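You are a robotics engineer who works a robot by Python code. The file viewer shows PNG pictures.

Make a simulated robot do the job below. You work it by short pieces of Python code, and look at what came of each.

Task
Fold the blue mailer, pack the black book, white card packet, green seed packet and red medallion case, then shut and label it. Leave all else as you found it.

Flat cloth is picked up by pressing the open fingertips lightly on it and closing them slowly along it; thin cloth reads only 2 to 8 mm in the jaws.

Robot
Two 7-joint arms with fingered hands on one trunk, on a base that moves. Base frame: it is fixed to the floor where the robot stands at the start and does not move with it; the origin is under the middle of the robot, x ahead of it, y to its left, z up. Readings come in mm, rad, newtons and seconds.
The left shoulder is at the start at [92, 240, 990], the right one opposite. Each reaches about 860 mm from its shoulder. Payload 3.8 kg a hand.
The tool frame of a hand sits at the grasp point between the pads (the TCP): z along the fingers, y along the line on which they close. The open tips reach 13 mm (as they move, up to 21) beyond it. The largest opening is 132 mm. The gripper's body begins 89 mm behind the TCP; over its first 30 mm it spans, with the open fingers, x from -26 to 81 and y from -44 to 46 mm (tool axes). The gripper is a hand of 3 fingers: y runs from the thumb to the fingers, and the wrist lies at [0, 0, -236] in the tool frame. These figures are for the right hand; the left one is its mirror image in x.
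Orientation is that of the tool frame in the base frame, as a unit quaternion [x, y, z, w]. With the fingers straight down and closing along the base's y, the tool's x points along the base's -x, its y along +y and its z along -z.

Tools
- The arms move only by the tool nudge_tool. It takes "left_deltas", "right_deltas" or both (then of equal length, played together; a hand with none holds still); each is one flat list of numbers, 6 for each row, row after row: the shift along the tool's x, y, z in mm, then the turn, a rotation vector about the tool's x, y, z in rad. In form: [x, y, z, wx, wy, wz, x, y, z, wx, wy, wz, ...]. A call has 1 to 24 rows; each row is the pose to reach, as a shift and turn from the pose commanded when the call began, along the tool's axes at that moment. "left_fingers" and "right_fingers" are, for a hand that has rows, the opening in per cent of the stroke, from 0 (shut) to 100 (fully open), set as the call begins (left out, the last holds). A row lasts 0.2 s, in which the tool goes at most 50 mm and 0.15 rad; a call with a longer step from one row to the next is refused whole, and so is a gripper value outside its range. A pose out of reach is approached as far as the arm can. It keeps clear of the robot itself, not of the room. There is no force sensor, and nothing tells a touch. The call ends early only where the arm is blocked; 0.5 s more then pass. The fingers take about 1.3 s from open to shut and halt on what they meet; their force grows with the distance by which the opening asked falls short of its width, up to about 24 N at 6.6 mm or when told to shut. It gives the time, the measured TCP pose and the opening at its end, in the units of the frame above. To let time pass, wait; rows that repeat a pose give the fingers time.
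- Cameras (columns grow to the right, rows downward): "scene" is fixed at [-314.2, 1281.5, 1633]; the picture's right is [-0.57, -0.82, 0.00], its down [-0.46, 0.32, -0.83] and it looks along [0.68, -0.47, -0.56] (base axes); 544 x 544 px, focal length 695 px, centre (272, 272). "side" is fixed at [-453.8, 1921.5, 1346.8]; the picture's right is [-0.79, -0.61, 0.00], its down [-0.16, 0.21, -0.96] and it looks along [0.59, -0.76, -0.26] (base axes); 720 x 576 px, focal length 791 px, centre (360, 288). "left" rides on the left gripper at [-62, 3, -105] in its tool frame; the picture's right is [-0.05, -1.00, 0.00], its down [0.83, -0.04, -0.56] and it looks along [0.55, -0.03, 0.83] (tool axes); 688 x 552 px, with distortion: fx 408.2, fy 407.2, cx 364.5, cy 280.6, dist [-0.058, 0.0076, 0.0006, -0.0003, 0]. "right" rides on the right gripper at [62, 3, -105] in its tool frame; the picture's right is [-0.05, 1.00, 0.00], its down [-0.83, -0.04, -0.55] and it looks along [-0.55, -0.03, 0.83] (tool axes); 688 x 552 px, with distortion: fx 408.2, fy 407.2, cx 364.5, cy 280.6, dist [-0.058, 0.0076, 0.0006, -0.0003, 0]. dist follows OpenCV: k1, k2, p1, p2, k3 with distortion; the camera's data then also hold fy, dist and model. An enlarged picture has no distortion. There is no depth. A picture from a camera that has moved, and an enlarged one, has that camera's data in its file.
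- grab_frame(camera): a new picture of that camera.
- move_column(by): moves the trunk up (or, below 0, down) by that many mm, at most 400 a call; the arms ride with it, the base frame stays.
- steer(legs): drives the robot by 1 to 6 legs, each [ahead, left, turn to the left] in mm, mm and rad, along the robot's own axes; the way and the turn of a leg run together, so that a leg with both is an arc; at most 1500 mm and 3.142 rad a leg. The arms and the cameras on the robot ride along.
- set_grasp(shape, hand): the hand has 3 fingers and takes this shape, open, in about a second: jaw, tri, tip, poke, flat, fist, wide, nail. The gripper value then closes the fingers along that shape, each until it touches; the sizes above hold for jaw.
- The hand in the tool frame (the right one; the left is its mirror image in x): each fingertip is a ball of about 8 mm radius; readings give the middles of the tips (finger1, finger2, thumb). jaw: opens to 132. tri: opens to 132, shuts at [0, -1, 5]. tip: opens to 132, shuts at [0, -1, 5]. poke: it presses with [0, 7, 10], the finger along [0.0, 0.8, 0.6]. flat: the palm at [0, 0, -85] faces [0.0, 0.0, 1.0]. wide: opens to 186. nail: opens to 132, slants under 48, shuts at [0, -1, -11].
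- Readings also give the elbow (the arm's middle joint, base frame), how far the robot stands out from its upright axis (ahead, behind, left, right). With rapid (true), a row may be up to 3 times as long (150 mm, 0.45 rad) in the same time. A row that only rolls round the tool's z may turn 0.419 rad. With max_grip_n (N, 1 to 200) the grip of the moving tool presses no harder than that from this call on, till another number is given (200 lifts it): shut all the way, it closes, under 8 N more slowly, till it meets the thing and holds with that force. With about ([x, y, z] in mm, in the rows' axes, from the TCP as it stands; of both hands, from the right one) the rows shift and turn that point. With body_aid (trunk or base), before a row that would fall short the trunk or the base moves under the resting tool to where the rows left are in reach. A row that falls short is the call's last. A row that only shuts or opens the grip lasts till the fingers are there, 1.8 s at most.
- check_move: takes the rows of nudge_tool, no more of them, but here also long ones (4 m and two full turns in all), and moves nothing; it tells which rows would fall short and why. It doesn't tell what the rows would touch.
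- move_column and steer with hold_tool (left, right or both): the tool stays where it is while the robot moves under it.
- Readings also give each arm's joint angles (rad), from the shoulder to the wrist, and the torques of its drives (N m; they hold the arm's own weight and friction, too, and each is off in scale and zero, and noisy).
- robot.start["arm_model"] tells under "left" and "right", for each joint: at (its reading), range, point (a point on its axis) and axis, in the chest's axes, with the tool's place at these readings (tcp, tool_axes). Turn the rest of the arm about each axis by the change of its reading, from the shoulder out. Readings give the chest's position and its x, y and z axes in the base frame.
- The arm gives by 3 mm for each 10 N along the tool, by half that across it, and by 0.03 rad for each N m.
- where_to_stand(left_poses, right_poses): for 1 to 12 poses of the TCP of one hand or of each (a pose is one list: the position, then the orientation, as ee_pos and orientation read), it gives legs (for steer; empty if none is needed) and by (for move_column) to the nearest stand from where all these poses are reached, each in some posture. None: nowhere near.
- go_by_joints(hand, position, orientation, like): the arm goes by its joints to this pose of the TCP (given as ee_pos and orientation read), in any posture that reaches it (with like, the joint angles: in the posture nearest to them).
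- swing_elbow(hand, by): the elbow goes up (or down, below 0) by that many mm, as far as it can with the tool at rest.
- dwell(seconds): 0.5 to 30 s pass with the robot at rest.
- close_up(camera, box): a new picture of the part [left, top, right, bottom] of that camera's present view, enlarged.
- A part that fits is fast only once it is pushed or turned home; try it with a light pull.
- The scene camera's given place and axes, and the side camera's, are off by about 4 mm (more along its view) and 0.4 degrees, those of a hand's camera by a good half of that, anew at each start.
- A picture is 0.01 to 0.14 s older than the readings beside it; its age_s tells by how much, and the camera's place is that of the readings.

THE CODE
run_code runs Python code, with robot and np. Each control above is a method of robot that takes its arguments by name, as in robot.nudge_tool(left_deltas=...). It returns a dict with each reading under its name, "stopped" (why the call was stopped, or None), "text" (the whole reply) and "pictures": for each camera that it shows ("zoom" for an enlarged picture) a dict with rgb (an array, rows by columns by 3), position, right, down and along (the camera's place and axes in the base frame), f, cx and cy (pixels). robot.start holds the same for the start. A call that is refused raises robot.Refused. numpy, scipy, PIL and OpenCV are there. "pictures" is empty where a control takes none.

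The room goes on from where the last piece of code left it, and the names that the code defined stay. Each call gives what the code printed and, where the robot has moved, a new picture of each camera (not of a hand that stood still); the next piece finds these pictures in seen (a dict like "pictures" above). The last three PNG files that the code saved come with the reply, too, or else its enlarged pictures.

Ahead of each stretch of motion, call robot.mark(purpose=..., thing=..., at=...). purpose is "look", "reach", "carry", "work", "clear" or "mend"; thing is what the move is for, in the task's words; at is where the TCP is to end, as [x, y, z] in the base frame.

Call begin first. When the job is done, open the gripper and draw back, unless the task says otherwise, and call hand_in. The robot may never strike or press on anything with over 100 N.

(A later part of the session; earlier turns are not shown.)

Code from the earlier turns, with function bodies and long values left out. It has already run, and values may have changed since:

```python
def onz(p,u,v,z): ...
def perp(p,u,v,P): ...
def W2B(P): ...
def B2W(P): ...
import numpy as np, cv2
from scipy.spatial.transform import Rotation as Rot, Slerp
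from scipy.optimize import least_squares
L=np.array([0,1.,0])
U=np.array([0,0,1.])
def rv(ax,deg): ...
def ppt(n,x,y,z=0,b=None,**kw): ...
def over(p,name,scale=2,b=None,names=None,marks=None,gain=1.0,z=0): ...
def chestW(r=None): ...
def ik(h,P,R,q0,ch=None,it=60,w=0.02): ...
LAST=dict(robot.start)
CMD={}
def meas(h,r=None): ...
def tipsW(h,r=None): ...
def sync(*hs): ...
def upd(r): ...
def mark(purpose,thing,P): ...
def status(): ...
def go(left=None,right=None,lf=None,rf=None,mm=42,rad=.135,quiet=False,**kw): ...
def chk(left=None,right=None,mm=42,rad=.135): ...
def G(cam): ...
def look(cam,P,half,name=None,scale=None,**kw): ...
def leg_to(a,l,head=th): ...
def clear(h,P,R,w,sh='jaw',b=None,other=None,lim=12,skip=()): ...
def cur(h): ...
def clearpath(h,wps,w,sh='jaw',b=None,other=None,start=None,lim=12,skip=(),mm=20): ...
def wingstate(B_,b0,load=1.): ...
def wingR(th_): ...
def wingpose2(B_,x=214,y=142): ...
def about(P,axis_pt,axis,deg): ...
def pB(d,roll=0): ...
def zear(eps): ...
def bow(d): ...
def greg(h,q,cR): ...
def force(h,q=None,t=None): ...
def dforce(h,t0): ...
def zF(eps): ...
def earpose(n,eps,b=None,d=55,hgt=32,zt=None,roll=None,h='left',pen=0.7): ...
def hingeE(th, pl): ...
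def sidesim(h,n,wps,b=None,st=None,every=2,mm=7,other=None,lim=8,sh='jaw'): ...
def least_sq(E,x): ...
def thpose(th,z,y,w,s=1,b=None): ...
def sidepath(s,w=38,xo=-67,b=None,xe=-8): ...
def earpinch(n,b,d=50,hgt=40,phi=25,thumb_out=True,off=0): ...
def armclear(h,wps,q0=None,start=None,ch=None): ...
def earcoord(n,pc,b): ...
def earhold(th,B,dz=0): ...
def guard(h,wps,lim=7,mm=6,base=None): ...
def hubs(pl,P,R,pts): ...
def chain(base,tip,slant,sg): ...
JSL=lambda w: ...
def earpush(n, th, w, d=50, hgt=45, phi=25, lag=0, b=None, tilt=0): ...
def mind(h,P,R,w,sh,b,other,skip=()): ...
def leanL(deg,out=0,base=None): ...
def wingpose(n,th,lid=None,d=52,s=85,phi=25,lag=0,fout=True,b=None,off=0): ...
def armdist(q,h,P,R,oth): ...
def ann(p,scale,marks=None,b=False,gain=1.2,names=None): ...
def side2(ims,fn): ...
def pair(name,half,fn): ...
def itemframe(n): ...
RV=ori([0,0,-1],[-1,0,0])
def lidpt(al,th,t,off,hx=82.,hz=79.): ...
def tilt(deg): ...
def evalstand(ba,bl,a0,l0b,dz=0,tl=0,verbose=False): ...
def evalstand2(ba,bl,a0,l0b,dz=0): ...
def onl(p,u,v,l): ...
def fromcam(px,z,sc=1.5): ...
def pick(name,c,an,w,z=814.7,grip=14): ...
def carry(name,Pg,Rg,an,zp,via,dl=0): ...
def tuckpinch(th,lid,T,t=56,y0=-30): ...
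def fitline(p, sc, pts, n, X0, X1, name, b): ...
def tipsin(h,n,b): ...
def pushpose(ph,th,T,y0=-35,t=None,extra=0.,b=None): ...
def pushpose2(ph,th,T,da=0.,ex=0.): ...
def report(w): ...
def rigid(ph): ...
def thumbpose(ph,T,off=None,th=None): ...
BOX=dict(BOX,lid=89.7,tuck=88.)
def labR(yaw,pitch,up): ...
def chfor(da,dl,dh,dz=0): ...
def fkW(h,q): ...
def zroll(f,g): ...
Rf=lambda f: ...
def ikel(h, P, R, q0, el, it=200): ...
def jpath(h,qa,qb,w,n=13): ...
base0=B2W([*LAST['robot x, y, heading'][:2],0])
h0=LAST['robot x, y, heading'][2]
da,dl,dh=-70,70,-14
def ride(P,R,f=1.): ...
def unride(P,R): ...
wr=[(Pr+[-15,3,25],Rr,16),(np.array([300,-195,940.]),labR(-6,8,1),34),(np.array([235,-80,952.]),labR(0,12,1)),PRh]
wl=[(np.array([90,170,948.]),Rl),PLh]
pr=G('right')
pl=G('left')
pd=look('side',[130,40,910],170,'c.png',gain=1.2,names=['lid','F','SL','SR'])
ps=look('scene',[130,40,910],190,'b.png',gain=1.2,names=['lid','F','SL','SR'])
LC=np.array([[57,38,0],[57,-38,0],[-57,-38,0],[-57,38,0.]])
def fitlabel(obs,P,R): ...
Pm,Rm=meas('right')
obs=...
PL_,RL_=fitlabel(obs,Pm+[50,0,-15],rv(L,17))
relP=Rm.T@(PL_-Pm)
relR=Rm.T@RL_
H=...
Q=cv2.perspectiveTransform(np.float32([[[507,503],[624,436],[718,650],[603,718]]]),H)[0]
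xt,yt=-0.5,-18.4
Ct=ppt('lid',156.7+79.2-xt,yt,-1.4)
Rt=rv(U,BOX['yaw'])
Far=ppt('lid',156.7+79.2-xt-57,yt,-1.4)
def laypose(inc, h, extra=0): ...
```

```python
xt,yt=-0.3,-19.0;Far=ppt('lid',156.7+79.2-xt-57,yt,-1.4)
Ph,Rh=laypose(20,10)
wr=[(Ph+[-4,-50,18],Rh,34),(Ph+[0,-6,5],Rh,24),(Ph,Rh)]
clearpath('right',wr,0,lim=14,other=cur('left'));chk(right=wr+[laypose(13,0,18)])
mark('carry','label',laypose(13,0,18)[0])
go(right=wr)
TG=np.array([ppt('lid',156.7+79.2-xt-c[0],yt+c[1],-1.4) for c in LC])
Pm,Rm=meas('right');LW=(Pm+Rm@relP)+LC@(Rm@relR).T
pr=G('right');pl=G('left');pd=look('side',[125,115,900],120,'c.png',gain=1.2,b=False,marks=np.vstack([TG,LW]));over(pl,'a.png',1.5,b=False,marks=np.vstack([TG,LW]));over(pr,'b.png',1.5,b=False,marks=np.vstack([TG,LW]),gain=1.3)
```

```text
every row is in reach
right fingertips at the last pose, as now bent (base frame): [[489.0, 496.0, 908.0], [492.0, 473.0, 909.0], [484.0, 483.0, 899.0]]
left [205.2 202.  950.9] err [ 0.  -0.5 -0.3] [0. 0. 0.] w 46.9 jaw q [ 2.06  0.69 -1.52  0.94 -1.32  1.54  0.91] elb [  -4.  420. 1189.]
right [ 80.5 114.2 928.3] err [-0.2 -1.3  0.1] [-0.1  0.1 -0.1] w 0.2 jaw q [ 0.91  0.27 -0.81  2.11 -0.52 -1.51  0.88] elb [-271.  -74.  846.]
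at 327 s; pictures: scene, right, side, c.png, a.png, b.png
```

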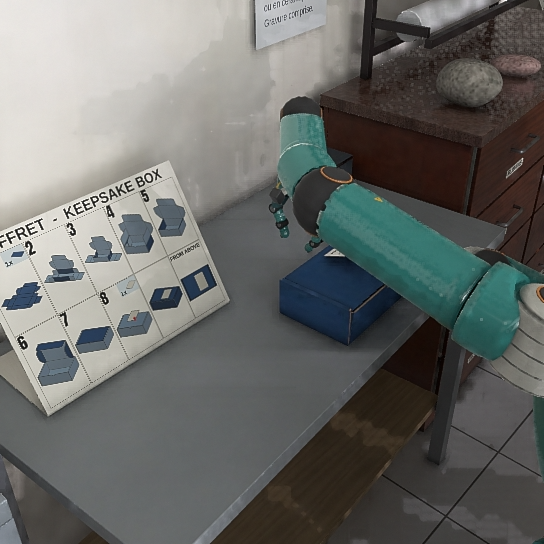

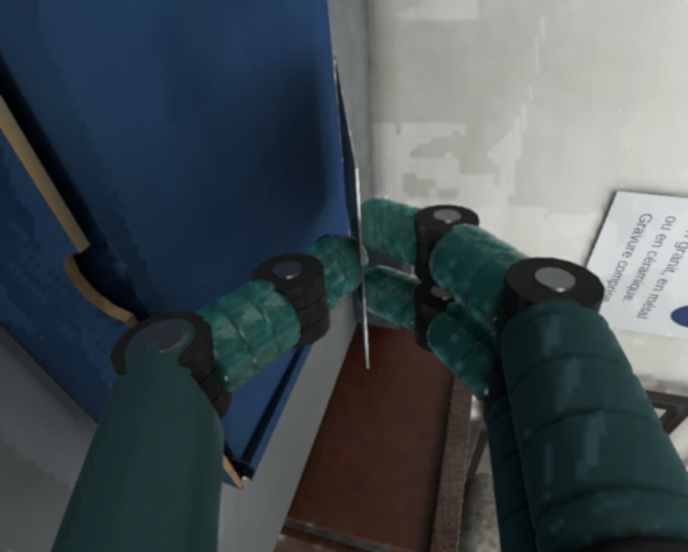

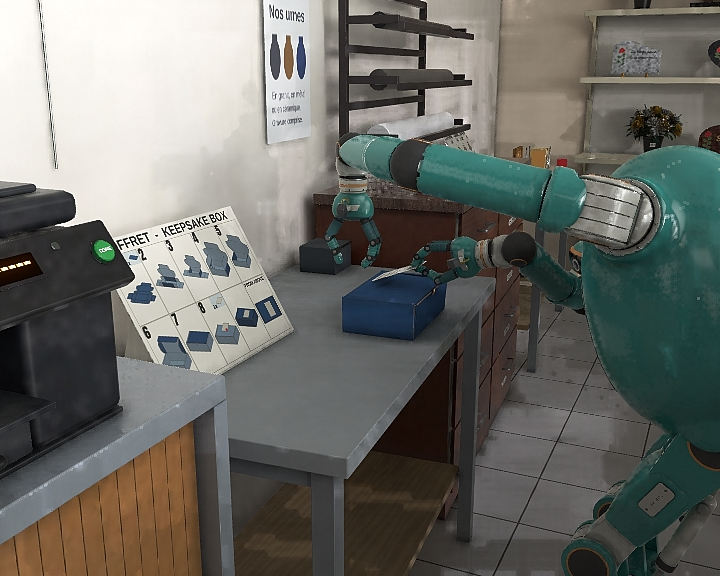

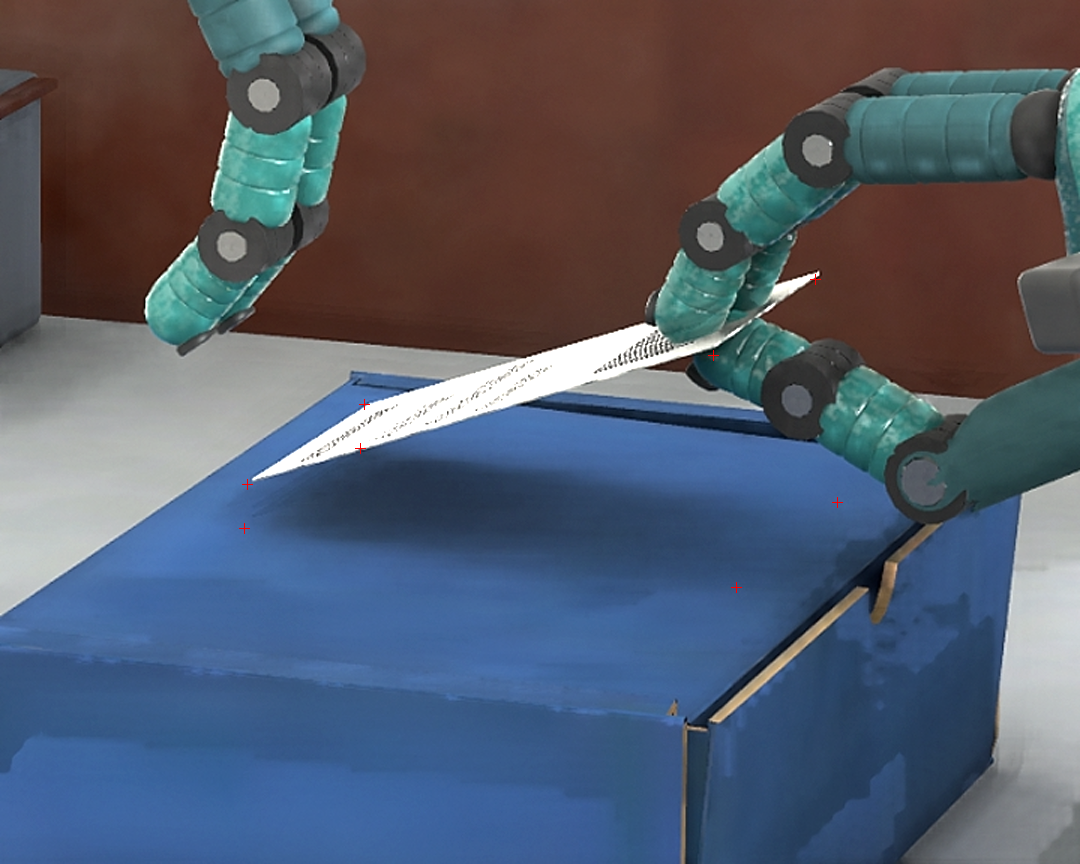

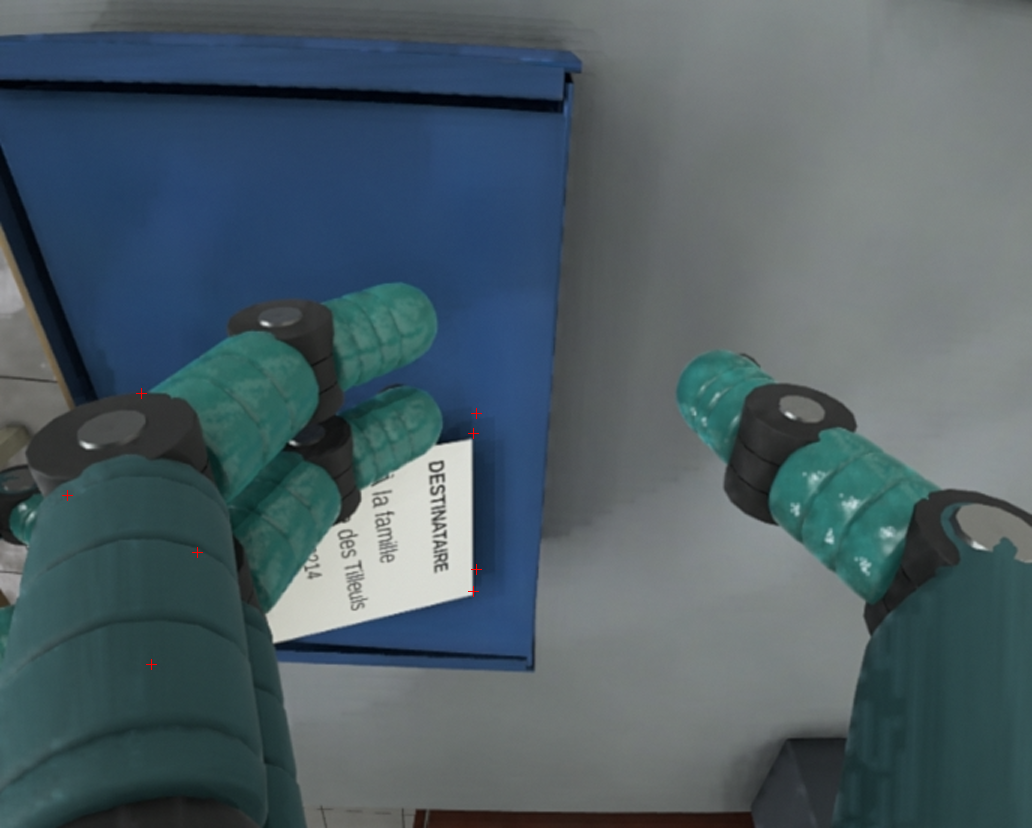

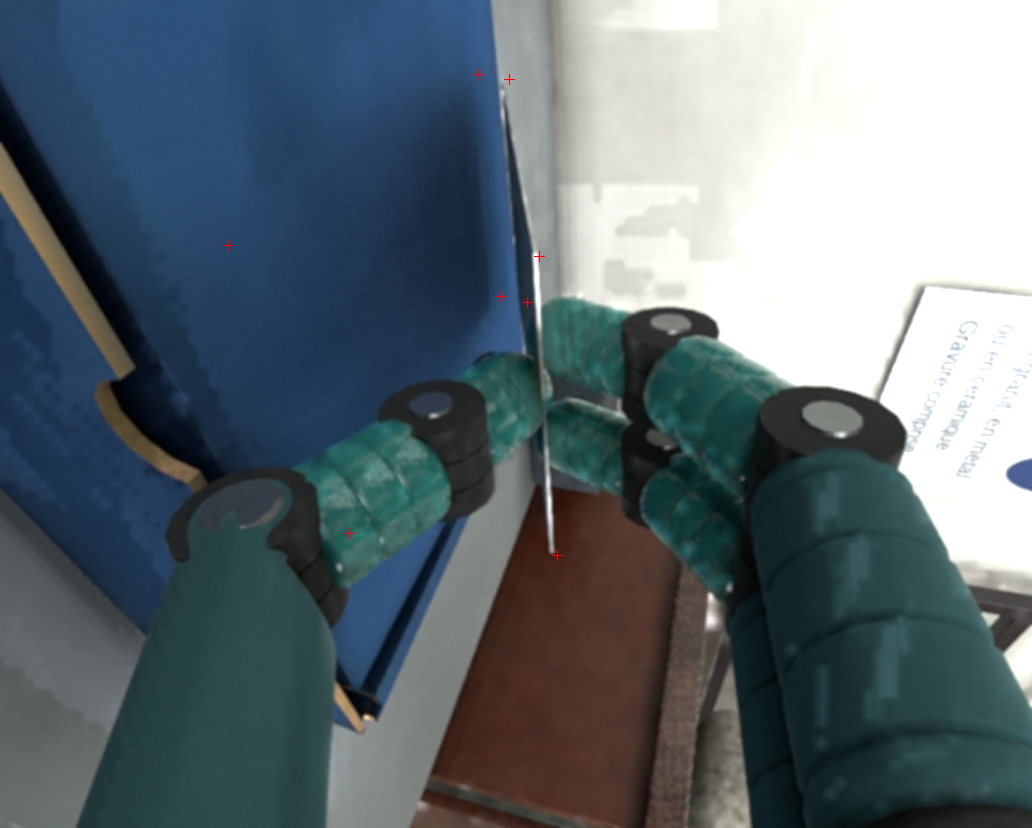

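```python
ps=look('scene',[150,130,900],120,'b.png',b=False,gain=1.2,marks=np.vstack([TG,LW]))
obs=[(pd,1.5,251,481,0),(pd,1.5,820,272,2),(pd,1.5,712,345,3),(pd,1.5,366,404,1),(pl,1.5,472,439,0),(pl,1.5,472,595,1),(pr,1.5,502+5,85+8,0),(pr,1.5,552+5,552+6,2),(pr,1.5,535+5,254+8,3)]
PL_,RL_=fitlabel(obs,Pm+Rm@relP,Rm@relR);LW=PL_+LC@RL_.T;print(LW.round(1),TG.round(1))
```

```text
[127.9 108.9 910.5] yaw pitch roll [-1.3 20.8 -0.1] res [0.6 0.7 1.3 1.1 0.7 0.3 1.1 1.  1. ]
[[182.1 145.7 890.2]
 [180.4  69.7 890.4]
 [ 73.8  72.1 930.8]
 [ 75.5 148.1 930.7]] [[182.1 149.9 881. ]
 [181.2  73.9 881. ]
 [ 67.2  75.3 879.3]
 [ 68.1 151.3 879.3]]
at 327 s; pictures: b.png
```

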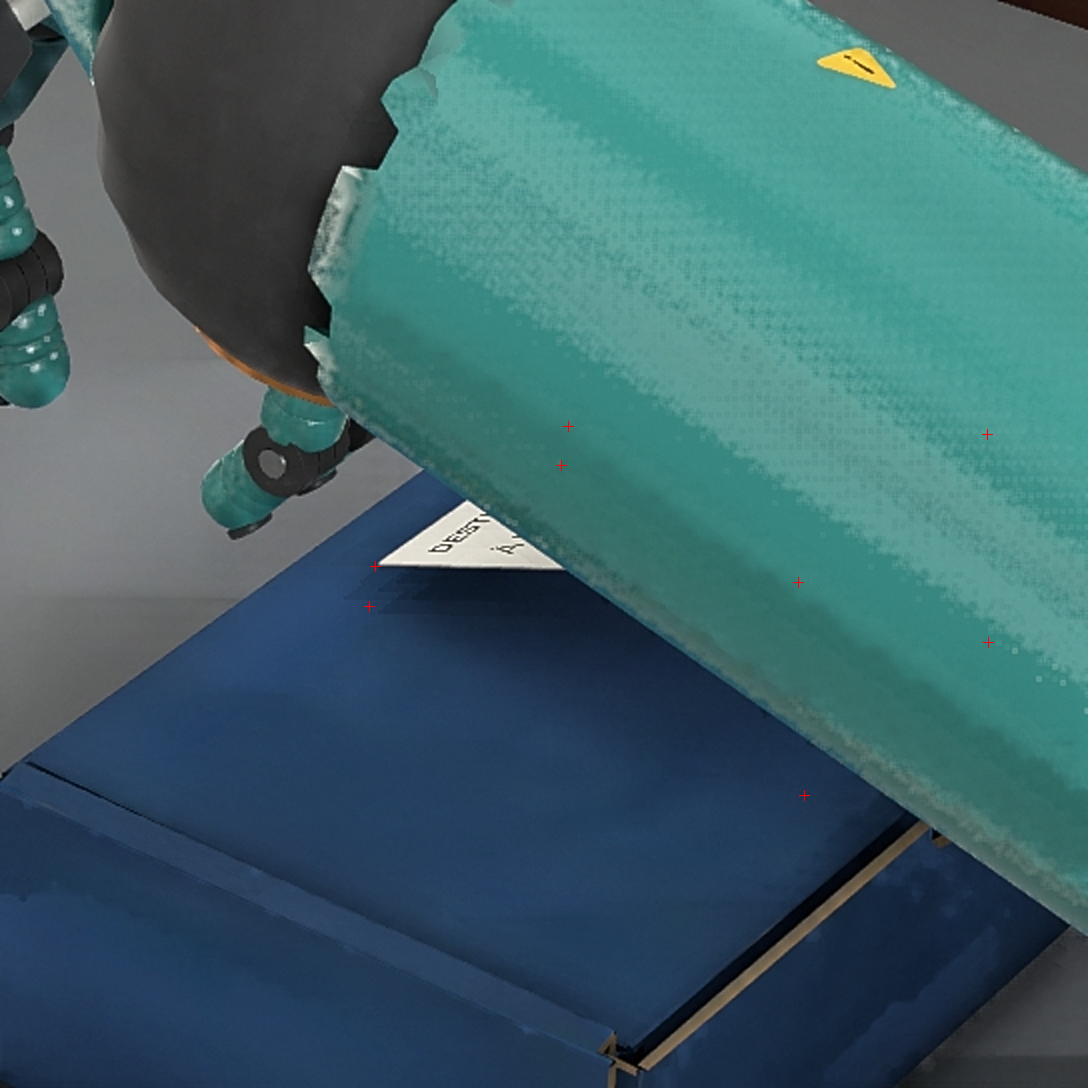

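```python
sync();Pm,Rm=meas('right');relP=Rm.T@(PL_-Pm);relR=Rm.T@RL_
wr=[laypose(20.5,5,0),laypose(20,0.5,0),laypose(17,0,8),laypose(14,0,16)]
for P,R in wr: print(P.round(1),clear('right',P,R,0,lim=9))
RL0=rv(U,BOX['yaw'])@RV;FTl=np.array(LAST['left_fingertips'][:2]).mean(0)
Hd=Far+[-9,0,0];Phold=np.r_[Hd[:2],893.3]-RL0@FTl
wl=[(Phold+[0,30,32],RL0,30),(Phold+[0,0,14],RL0,20)]
clearpath('left',wl+[(Phold,RL0)],47,lim=12,other=(*wr[-1],0,'jaw'));armclear('left',wl+[(Phold,RL0)])
mark('carry','label',wr[-1][0])
go(right=wr,left=wl,rad=.1)
pl=G('left');pd=look('side',[125,115,900],120,'c.png',gain=1.2,b=False,marks=TG);over(pl,'a.png',1.5,b=False,marks=TG);over(G('right'),'b.png',1.5,b=False,marks=TG,gain=1.3)
```

```text
[ 80.7 117.4 923.5] []
[ 80.4 117.4 918.1] ['F:thm 7']
[ 78.8 117.4 912.7] ['F:thm 6', 'lid:thm 8']
[ 77.5 117.4 907.8] ['F:thm 5', 'lid:thm 5', 'tuck:thm 7']
   [204. 112. 899.] ['lid:f1T 5']
arm-cabinet (np.float64(410.0), array([204., 112., 899.]), array([ -43.,  281., 1135.])) worst 0.5 margins [0.91 0.61 1.03 0.2  1.53 0.44 2.12] q [ 2.03  0.2  -1.53  0.24 -1.33  1.55  0.68]
left [204.7 112.1 914.3] err [0.3 0.4 1.1] [-0.1 -0.1 -0. ] w 46.9 jaw q [ 2.05  0.24 -1.52  0.3  -1.33  1.57  0.71] elb [ -34.  289. 1145.]
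right [ 77.8 117.1 908.5] err [ 0.3 -0.3  0.7] [ 0.1 -0.  -0.1] w 0.2 jaw q [ 0.93  0.24 -0.77  2.09 -0.38 -1.61  0.82] elb [-261.  -68.  847.]
at 329 s; pictures: scene, right, left, side, c.png, a.png, b.png
```

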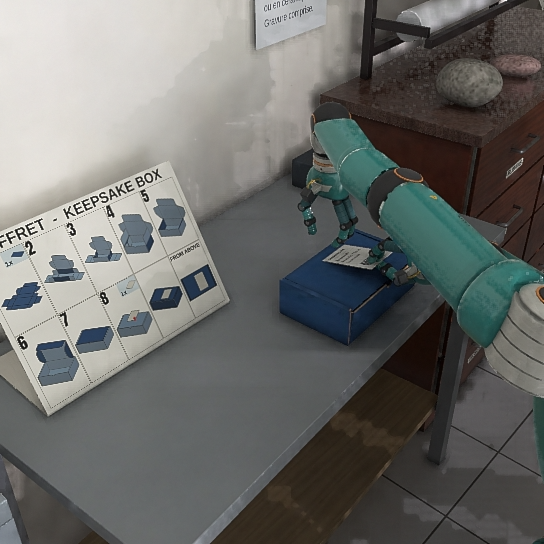

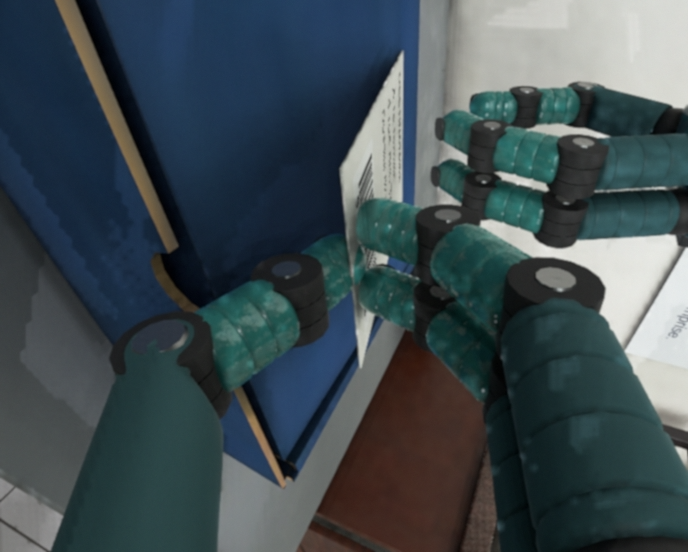

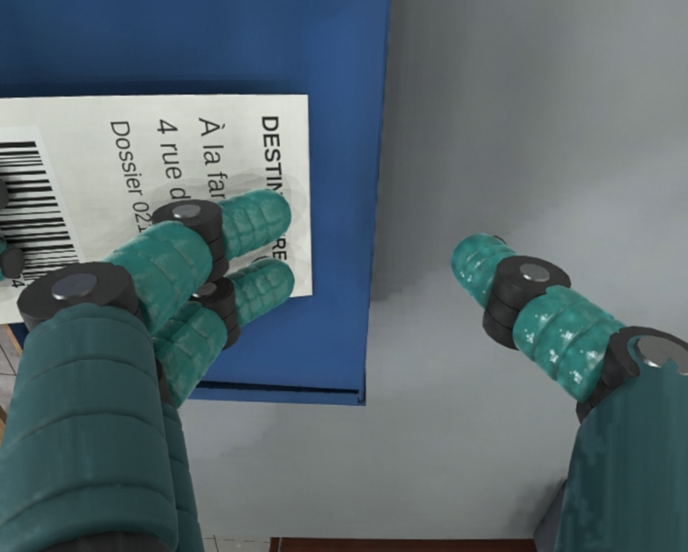

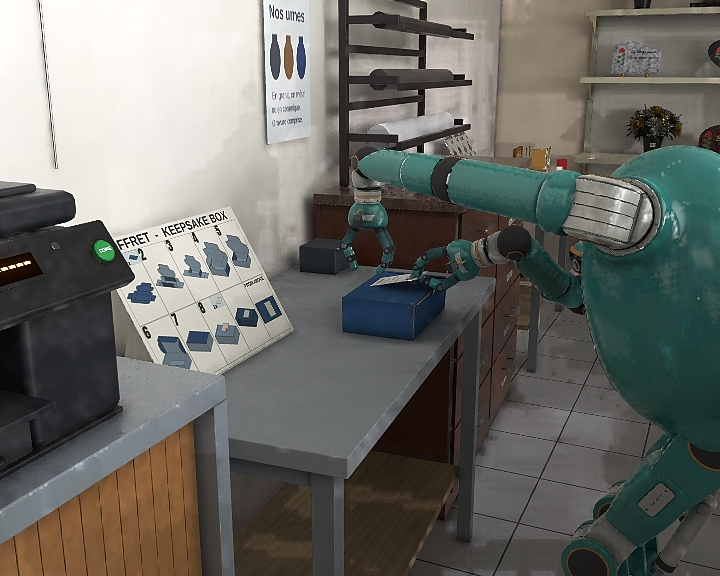

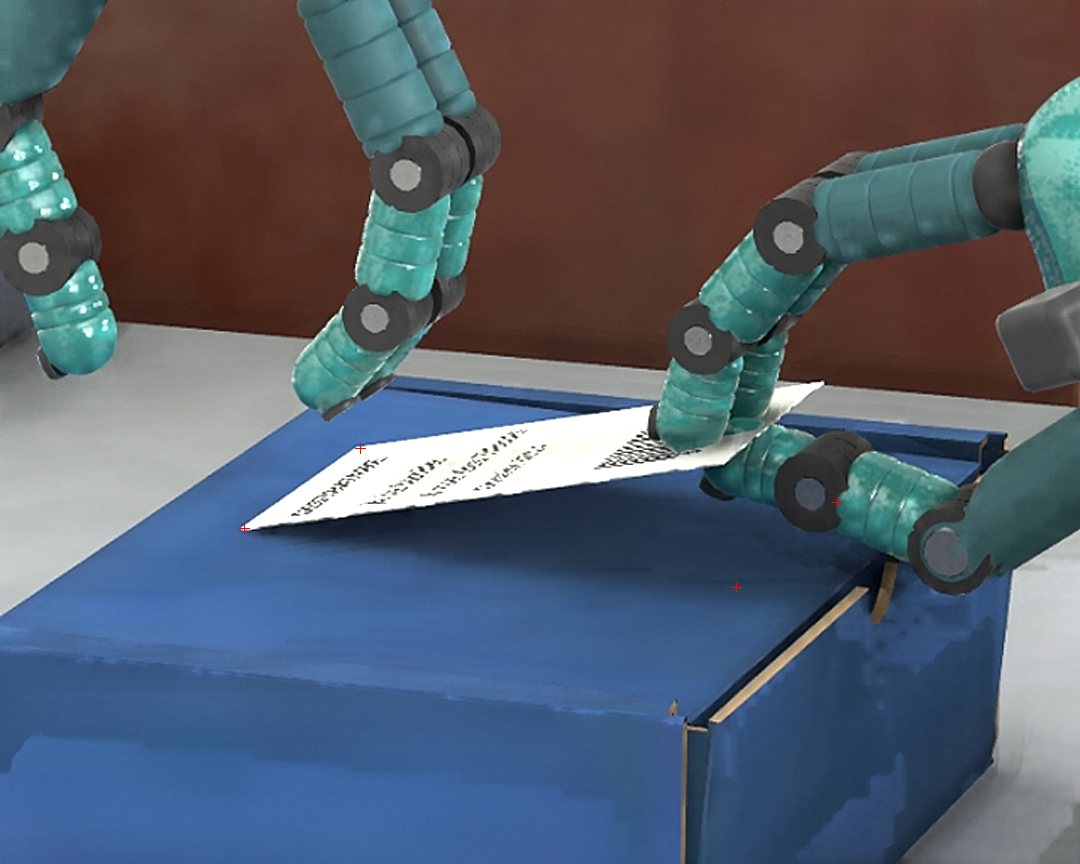

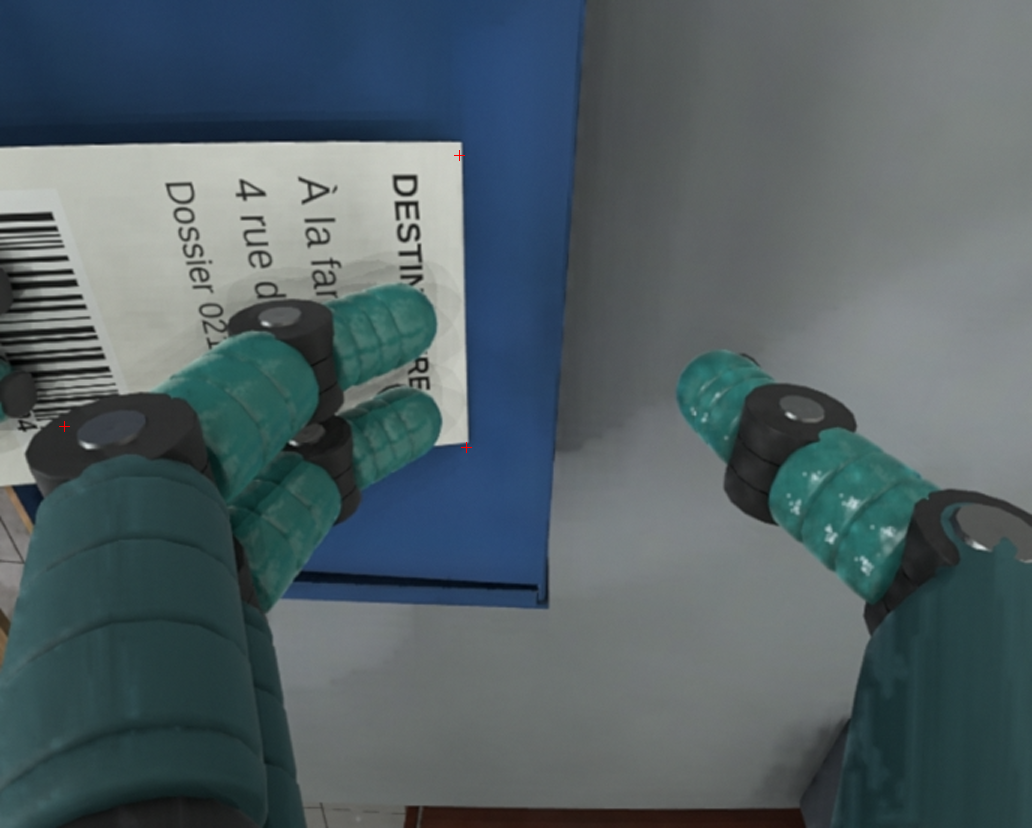

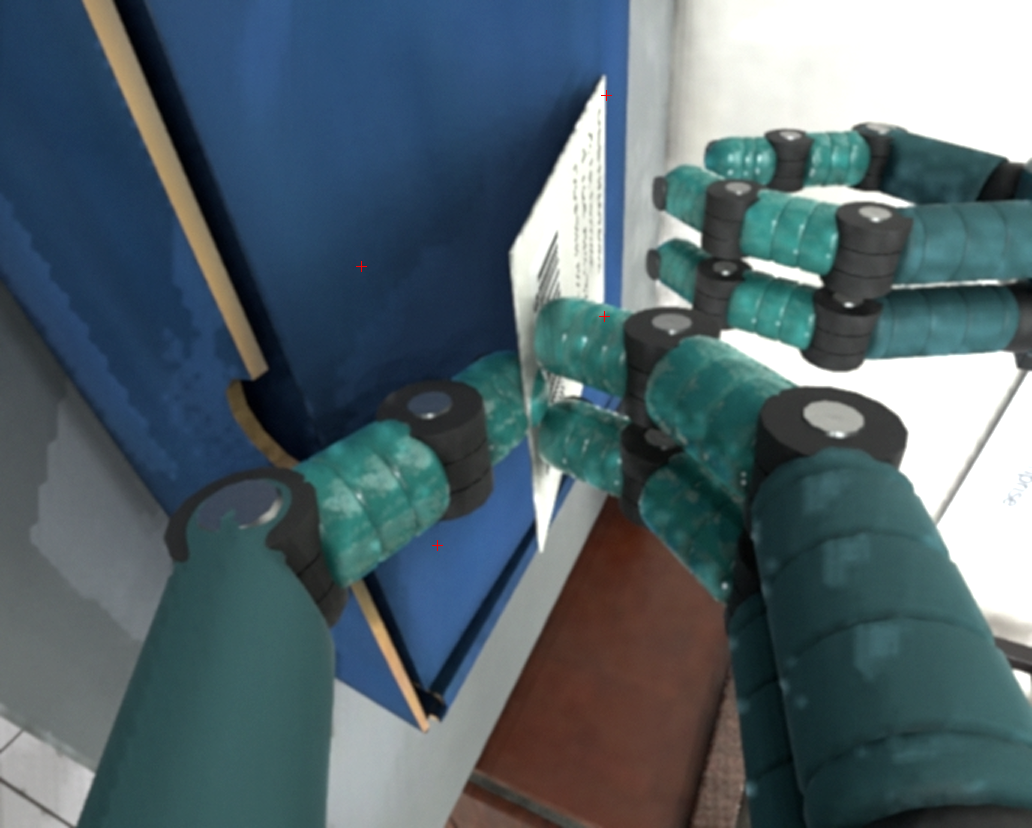

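```python
pr=G('right')
obs=[(pd,1.5,243,530,0),(pd,1.5,824,382,2),(pd,1.5,724,464,3),(pd,1.5,362,447,1),(pl,1.5,461,142,0),(pl,1.5,468,444,1),(pr,1.5,605+5,76+8,0),(pr,1.5,541+5,552+6,2),(pr,1.5,511+5,251+8,3)]
PL_,RL_=fitlabel(obs,PL_,RL_);LW=PL_+LC@RL_.T;print(LW.round(1))
print('box corners by left cam',B2W(onz(pl,548/1.5,607/1.5,881)).round(1),ppt('SR',80.4,-202.8,-1.4).round(1),'back edge',B2W(onz(pl,586/1.5,5/1.5,881)).round(1),B2W(onz(pl,550/1.5,500/1.5,881)).round(1),'label',B2W(onz(pl,461/1.5,142/1.5,881.3)).round(1),B2W(onz(pl,468/1.5,444/1.5,881.3)).round(1))
```

```text
[126.2 115.9 894.7] yaw pitch roll [-1.2 13.  -0.5] res [1.  0.1 0.9 1.  0.1 1.2 0.4 1.7 0.3]
[[182.4 152.8 881.5]
 [181.   76.8 882.2]
 [ 69.9  79.1 907.8]
 [ 71.3 155.1 907.2]]
box corners by left cam [206.6   7.8 881. ] [205.6   6.2 882.2] back edge [206.6 178.1 881. ] [205.2  55.7 881. ] label [182.5 152.7 881.3] [181.8  75.4 881.3]
at 329 s; pictures: none, as the robot has not moved
```

```python
sync();RL1=rv(U,BOX['yaw'])@tilt(6)
Hd=np.array([174.,114.5]);Phold=np.r_[Hd,893.5]-RL1@FTl
t0l=np.array(LAST['left_joint torques'])
mark('work','label',Phold)
go(left=[(Phold+[0,0,4],RL1,8),(Phold+[0,0,-3],RL1,4)]);print(tipsW('left').round(1),force('left'),force('right'))
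pd=look('side',[125,115,900],120,'c.png',gain=1.2,b=False,marks=TG)
```

```text
left [203.7 112.9 899.7] err [-1.3 -1.4  0.1] [0.  0.3 0. ] w 47.2 jaw q [ 2.03  0.42 -1.56  0.72 -1.39  1.42  0.95] elb [ -14.  343. 1152.]
right [ 77.7 116.9 908.4] err [-0.1 -0.2 -0.1] [0. 0. 0.] w 0.2 jaw q [ 0.93  0.24 -0.77  2.09 -0.38 -1.61  0.82] elb [-261.  -68.  847.]
[[173.2 125.1 891.2]
 [173.5 101.  891.8]
 [236.7 112.8 899.2]] (array([-2.2, -1. , -1.3]), array([ 0.18, -0.39, -0.03])) (array([-4.9, -0.1, -0.2]), array([ 0.01, -0.11,  0.34]))
at 330 s; pictures: scene, left, side, c.png
```

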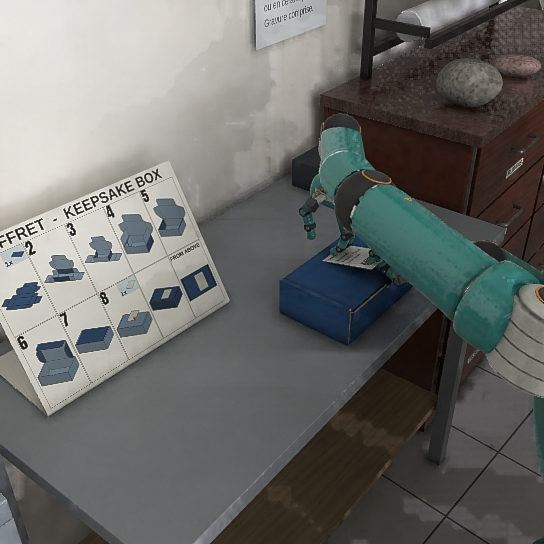

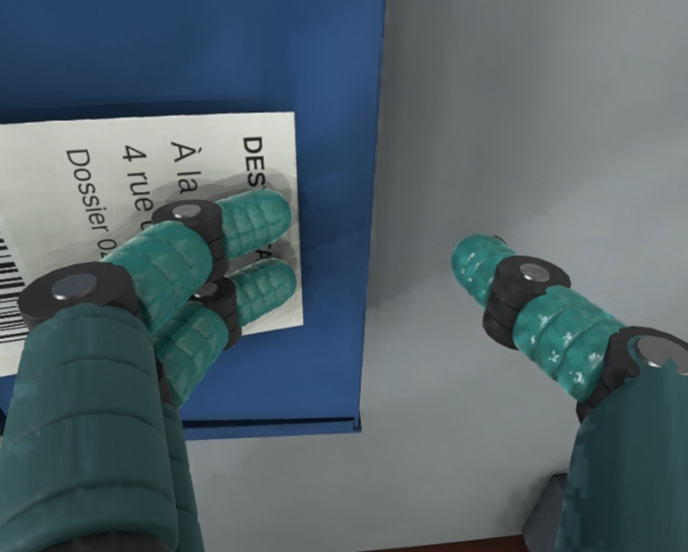

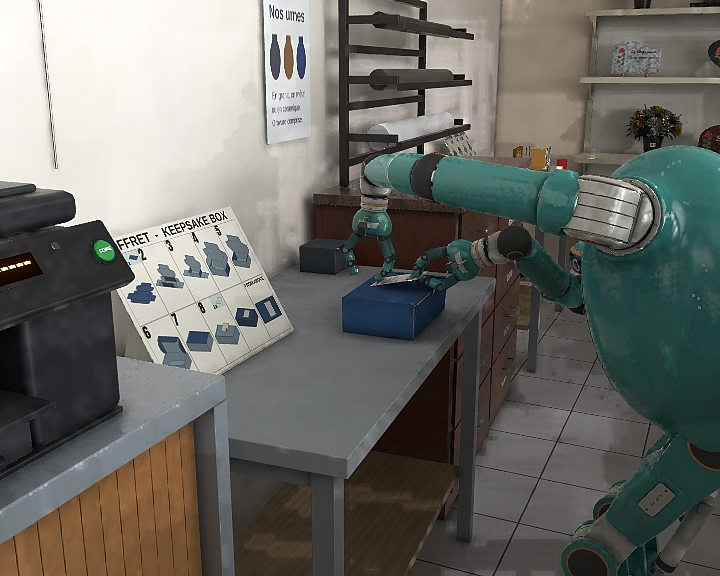

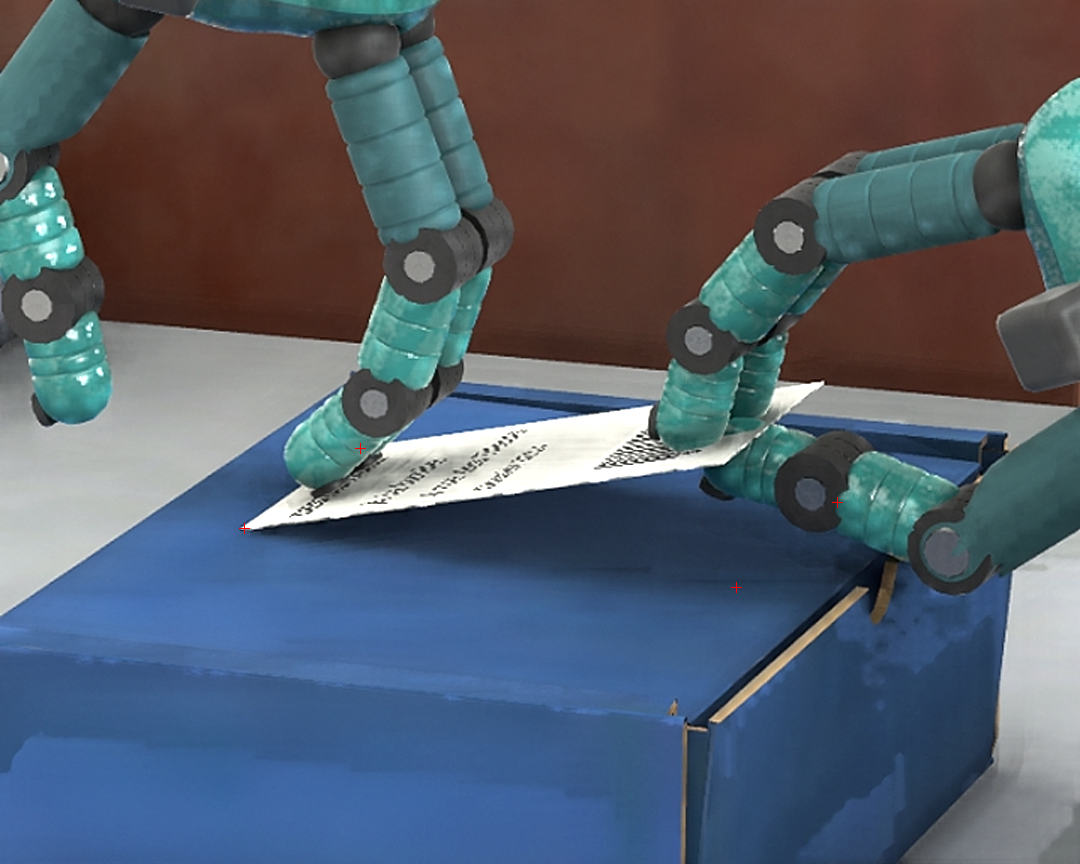

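```python
Pl,Rl=CMD['left'];Pr,Rr=CMD['right']
go(left=[(Pl+[0,0,-2.5],Rl)],quiet=True)
mark('clear','label',Pr+[-50,-8,22])
go(right=[(Pr+[0,0,3.5],Rr)],rf=8,max_grip_n=200,quiet=True);print(LAST['right_grip_width'],LAST['right_fingertips'],tipsW('right').round(1))
wr=[(Pr+[-7,0,3.5],Rr),(Pr+[-14,0,3],Rr),(Pr+[-22,0,2.5],Rr),(Pr+[-32,0,5],Rr),(Pr+[-50,-8,22],Rr)]
clearpath('right',wr,LAST['right_grip_width'],lim=4)
go(right=wr,left=[(Pl+[0,0,-2.7],Rl),(Pl+[0,0,-3],Rl),(Pl+[0,0,-4],Rl),(Pl+[0,0,-5],Rl),(Pl+[0,0,-5],Rl)])
print(tipsW('left').round(1),force('left'))
pl=G('left');pd=look('side',[125,115,900],120,'c.png',gain=1.2,b=False,marks=TG);over(pl,'a.png',1.5,b=False,marks=TG);over(G('right'),'b.png',1.5,b=False,marks=TG,gain=1.3)
```

```text
14.2 [[12.5, 13.4, 4.7], [-12.3, 14.1, 6.0], [-0.1, -18.6, 4.3]] [[ 90.3 130.3 919.8]
 [ 88.4 105.6 921.3]
 [ 74.8 118.1 891.6]]
left [202.7 113.3 896.8] err [-2.3 -1.   2.2] [ 0.   0.4 -0.1] w 48.0 jaw q [ 2.03  0.42 -1.56  0.72 -1.39  1.42  0.95] elb [ -14.  338. 1156.]
right [ 27.8 111.2 928.9] err [ 0.1  2.1 -1.6] [-0.   0.1  0.1] w 10.6 jaw q [ 0.89  0.25 -0.8   2.29 -0.42 -1.76  0.77] elb [-275.  -71.  842.]
[[171.2 125.8 888.7]
 [169.8 101.5 889.4]
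 [235.6 113.2 896.2]] (array([-0.4, -2.3, -5. ]), array([ 0.4 , -0.39,  0.04]))
at 334 s; pictures: scene, right, side, c.png, a.png, b.png
```

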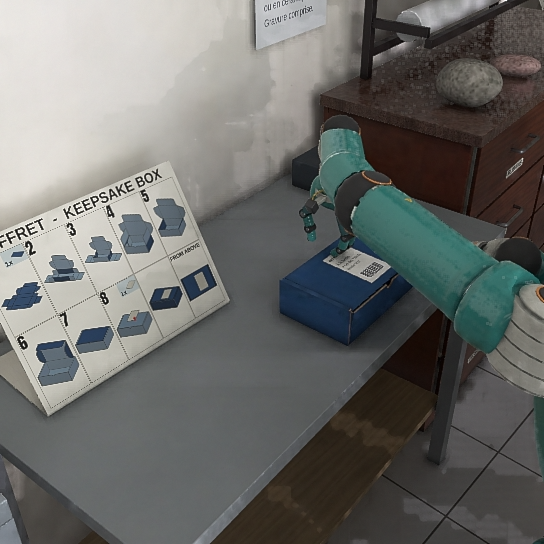

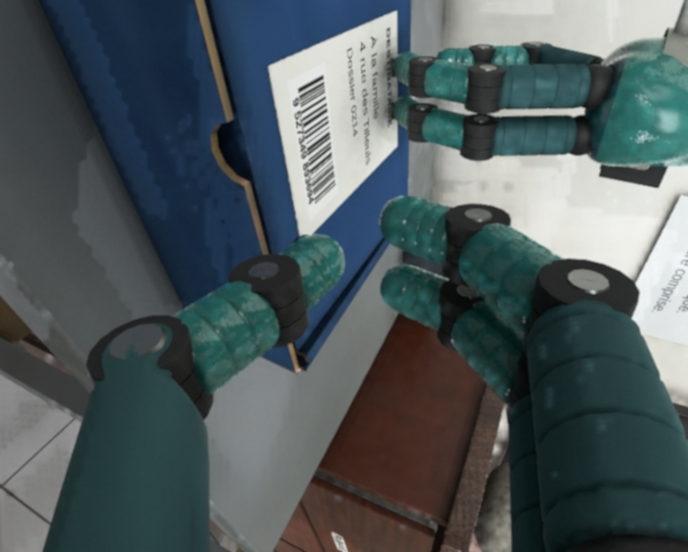

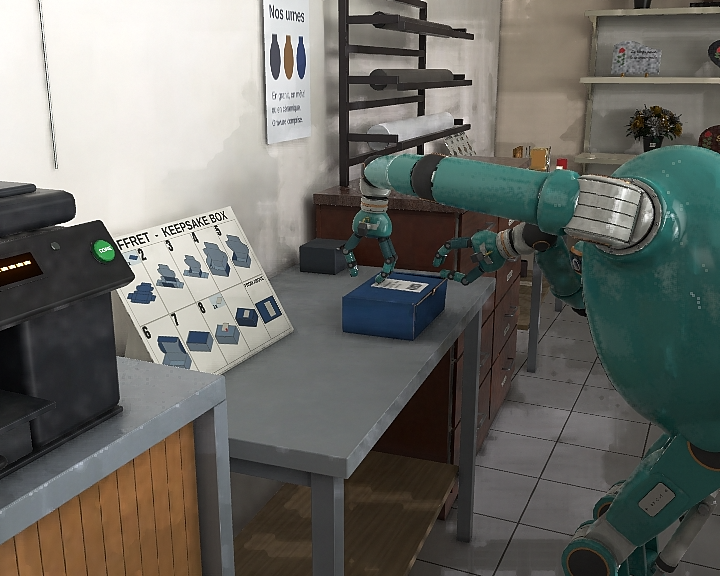

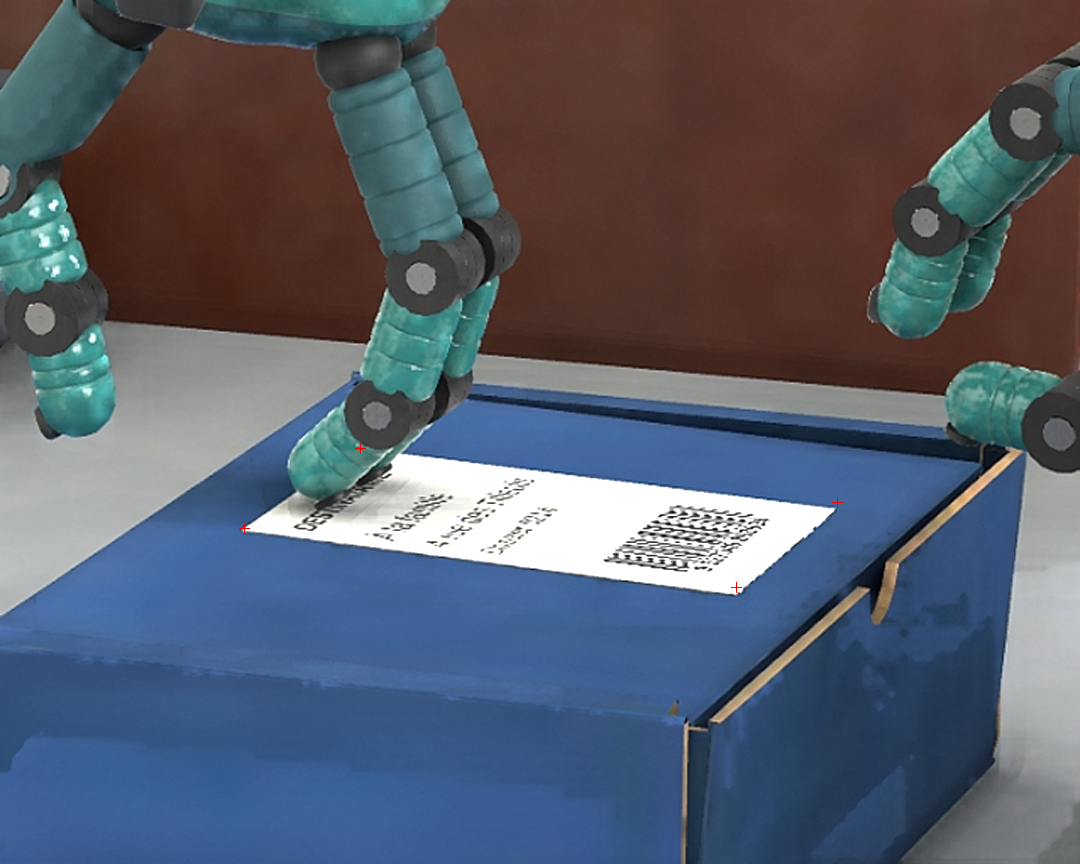

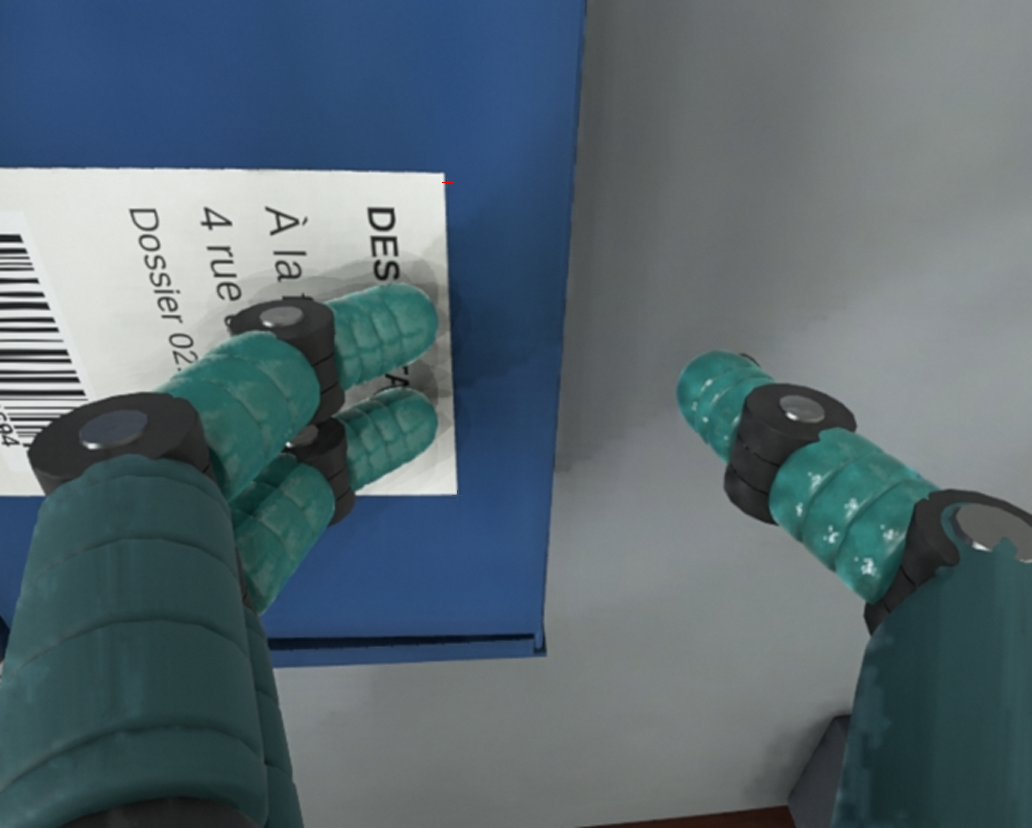

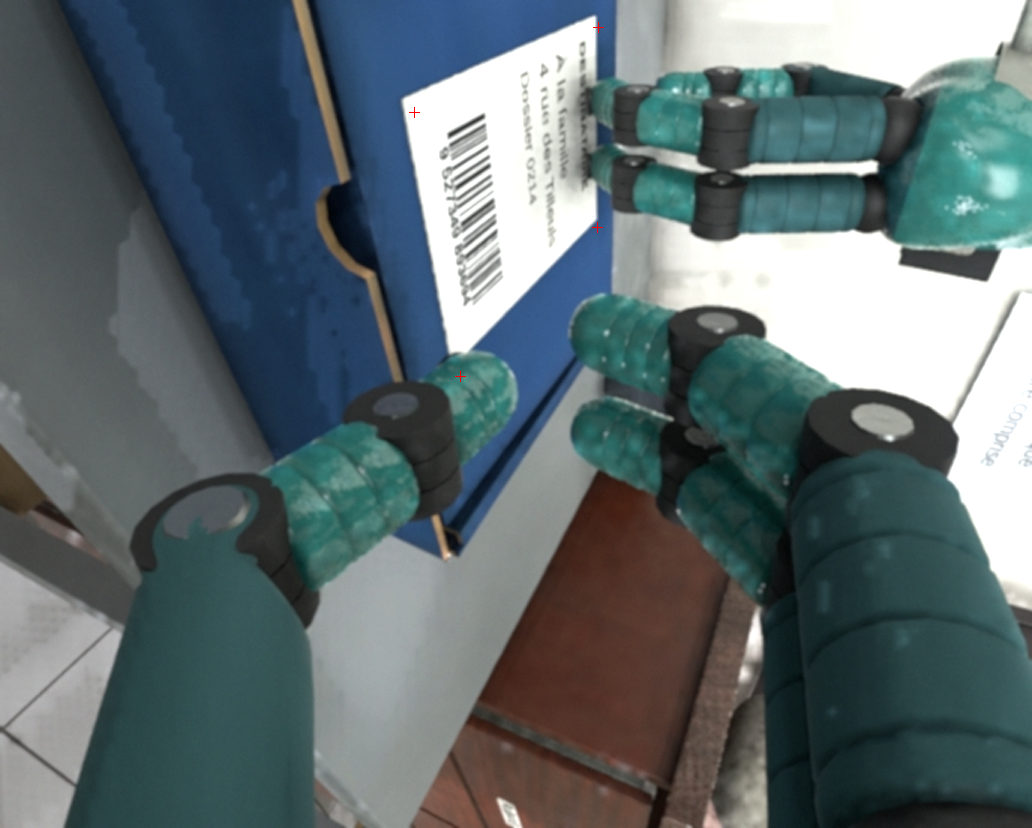

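```python
Pl,Rl=CMD['left'];Pr,Rr=CMD['right']
Rr2=labR(5,25,1)
wr=[(Pr+[0,-40,18],Rr),(np.array([45,-90,965.]),Rr2)]
clearpath('right',wr,60,lim=25,other=cur('left'));armclear('right',wr)
zf=Pl[2]-4.5
mark('work','label',[Pl[0],Pl[1],zf+4])
go(left=[(np.r_[Pl[:2],zf+2],Rl)]+[(np.r_[Pl[:2],zf],Rl)]*5,right=wr,rf=45,quiet=True);print('far',force('left')[0],meas('left')[0].round(1))
for nm_,dx,dz in (('mid',-47,-1.1),('near',-91,-2.1)):
    P0=CMD['left'][0];Pt=np.array([Pl[0]+dx,Pl[1]+.6,zf+dz])
    mark('work','label',Pt+[0,0,4])
    go(left=[(np.r_[P0[:2],901],Rl),(np.r_[(P0[:2]*.75+Pt[:2]*.25),908],Rl),(np.r_[(P0[:2]*.15+Pt[:2]*.85),907],Rl),(np.r_[Pt[:2],899],Rl),(Pt+[0,0,4],Rl),(Pt,Rl),(Pt,Rl)],quiet=True)
    print(nm_,force('left')[0],meas('left')[0].round(1),tipsW('left').round(1))
pd=look('side',[125,115,880],130,'c.png',gain=1.2,b=False,marks=TG)
```

```text
[ 28.  96. 936.] ['F:thT 23']
arm-cabinet (np.float64(257.0), array([ 45., -90., 965.]), array([-374., -226.,  882.])) worst 0.0 margins [1.79 0.68 1.84 0.08 2.33 0.25 2.28] q [ 0.63  0.74 -0.04  2.33  0.53 -1.25  0.42]
far [  1.2  -2.1 -12.9] [202.1 113.2 896.5]
mid [  1.   -3.3 -10.8] [155.6 114.9 895.9] [[124.2 126.7 888. ]
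 [124.6 104.  888.4]
 [188.5 114.9 895.2]]
near [  0.8  -3.4 -12.5] [111.4 116.4 894.1] [[ 81.6 128.9 886.8]
 [ 81.7 104.1 886.6]
 [144.3 116.2 893.4]]
at 340 s; pictures: scene, right, left, side, c.png
```

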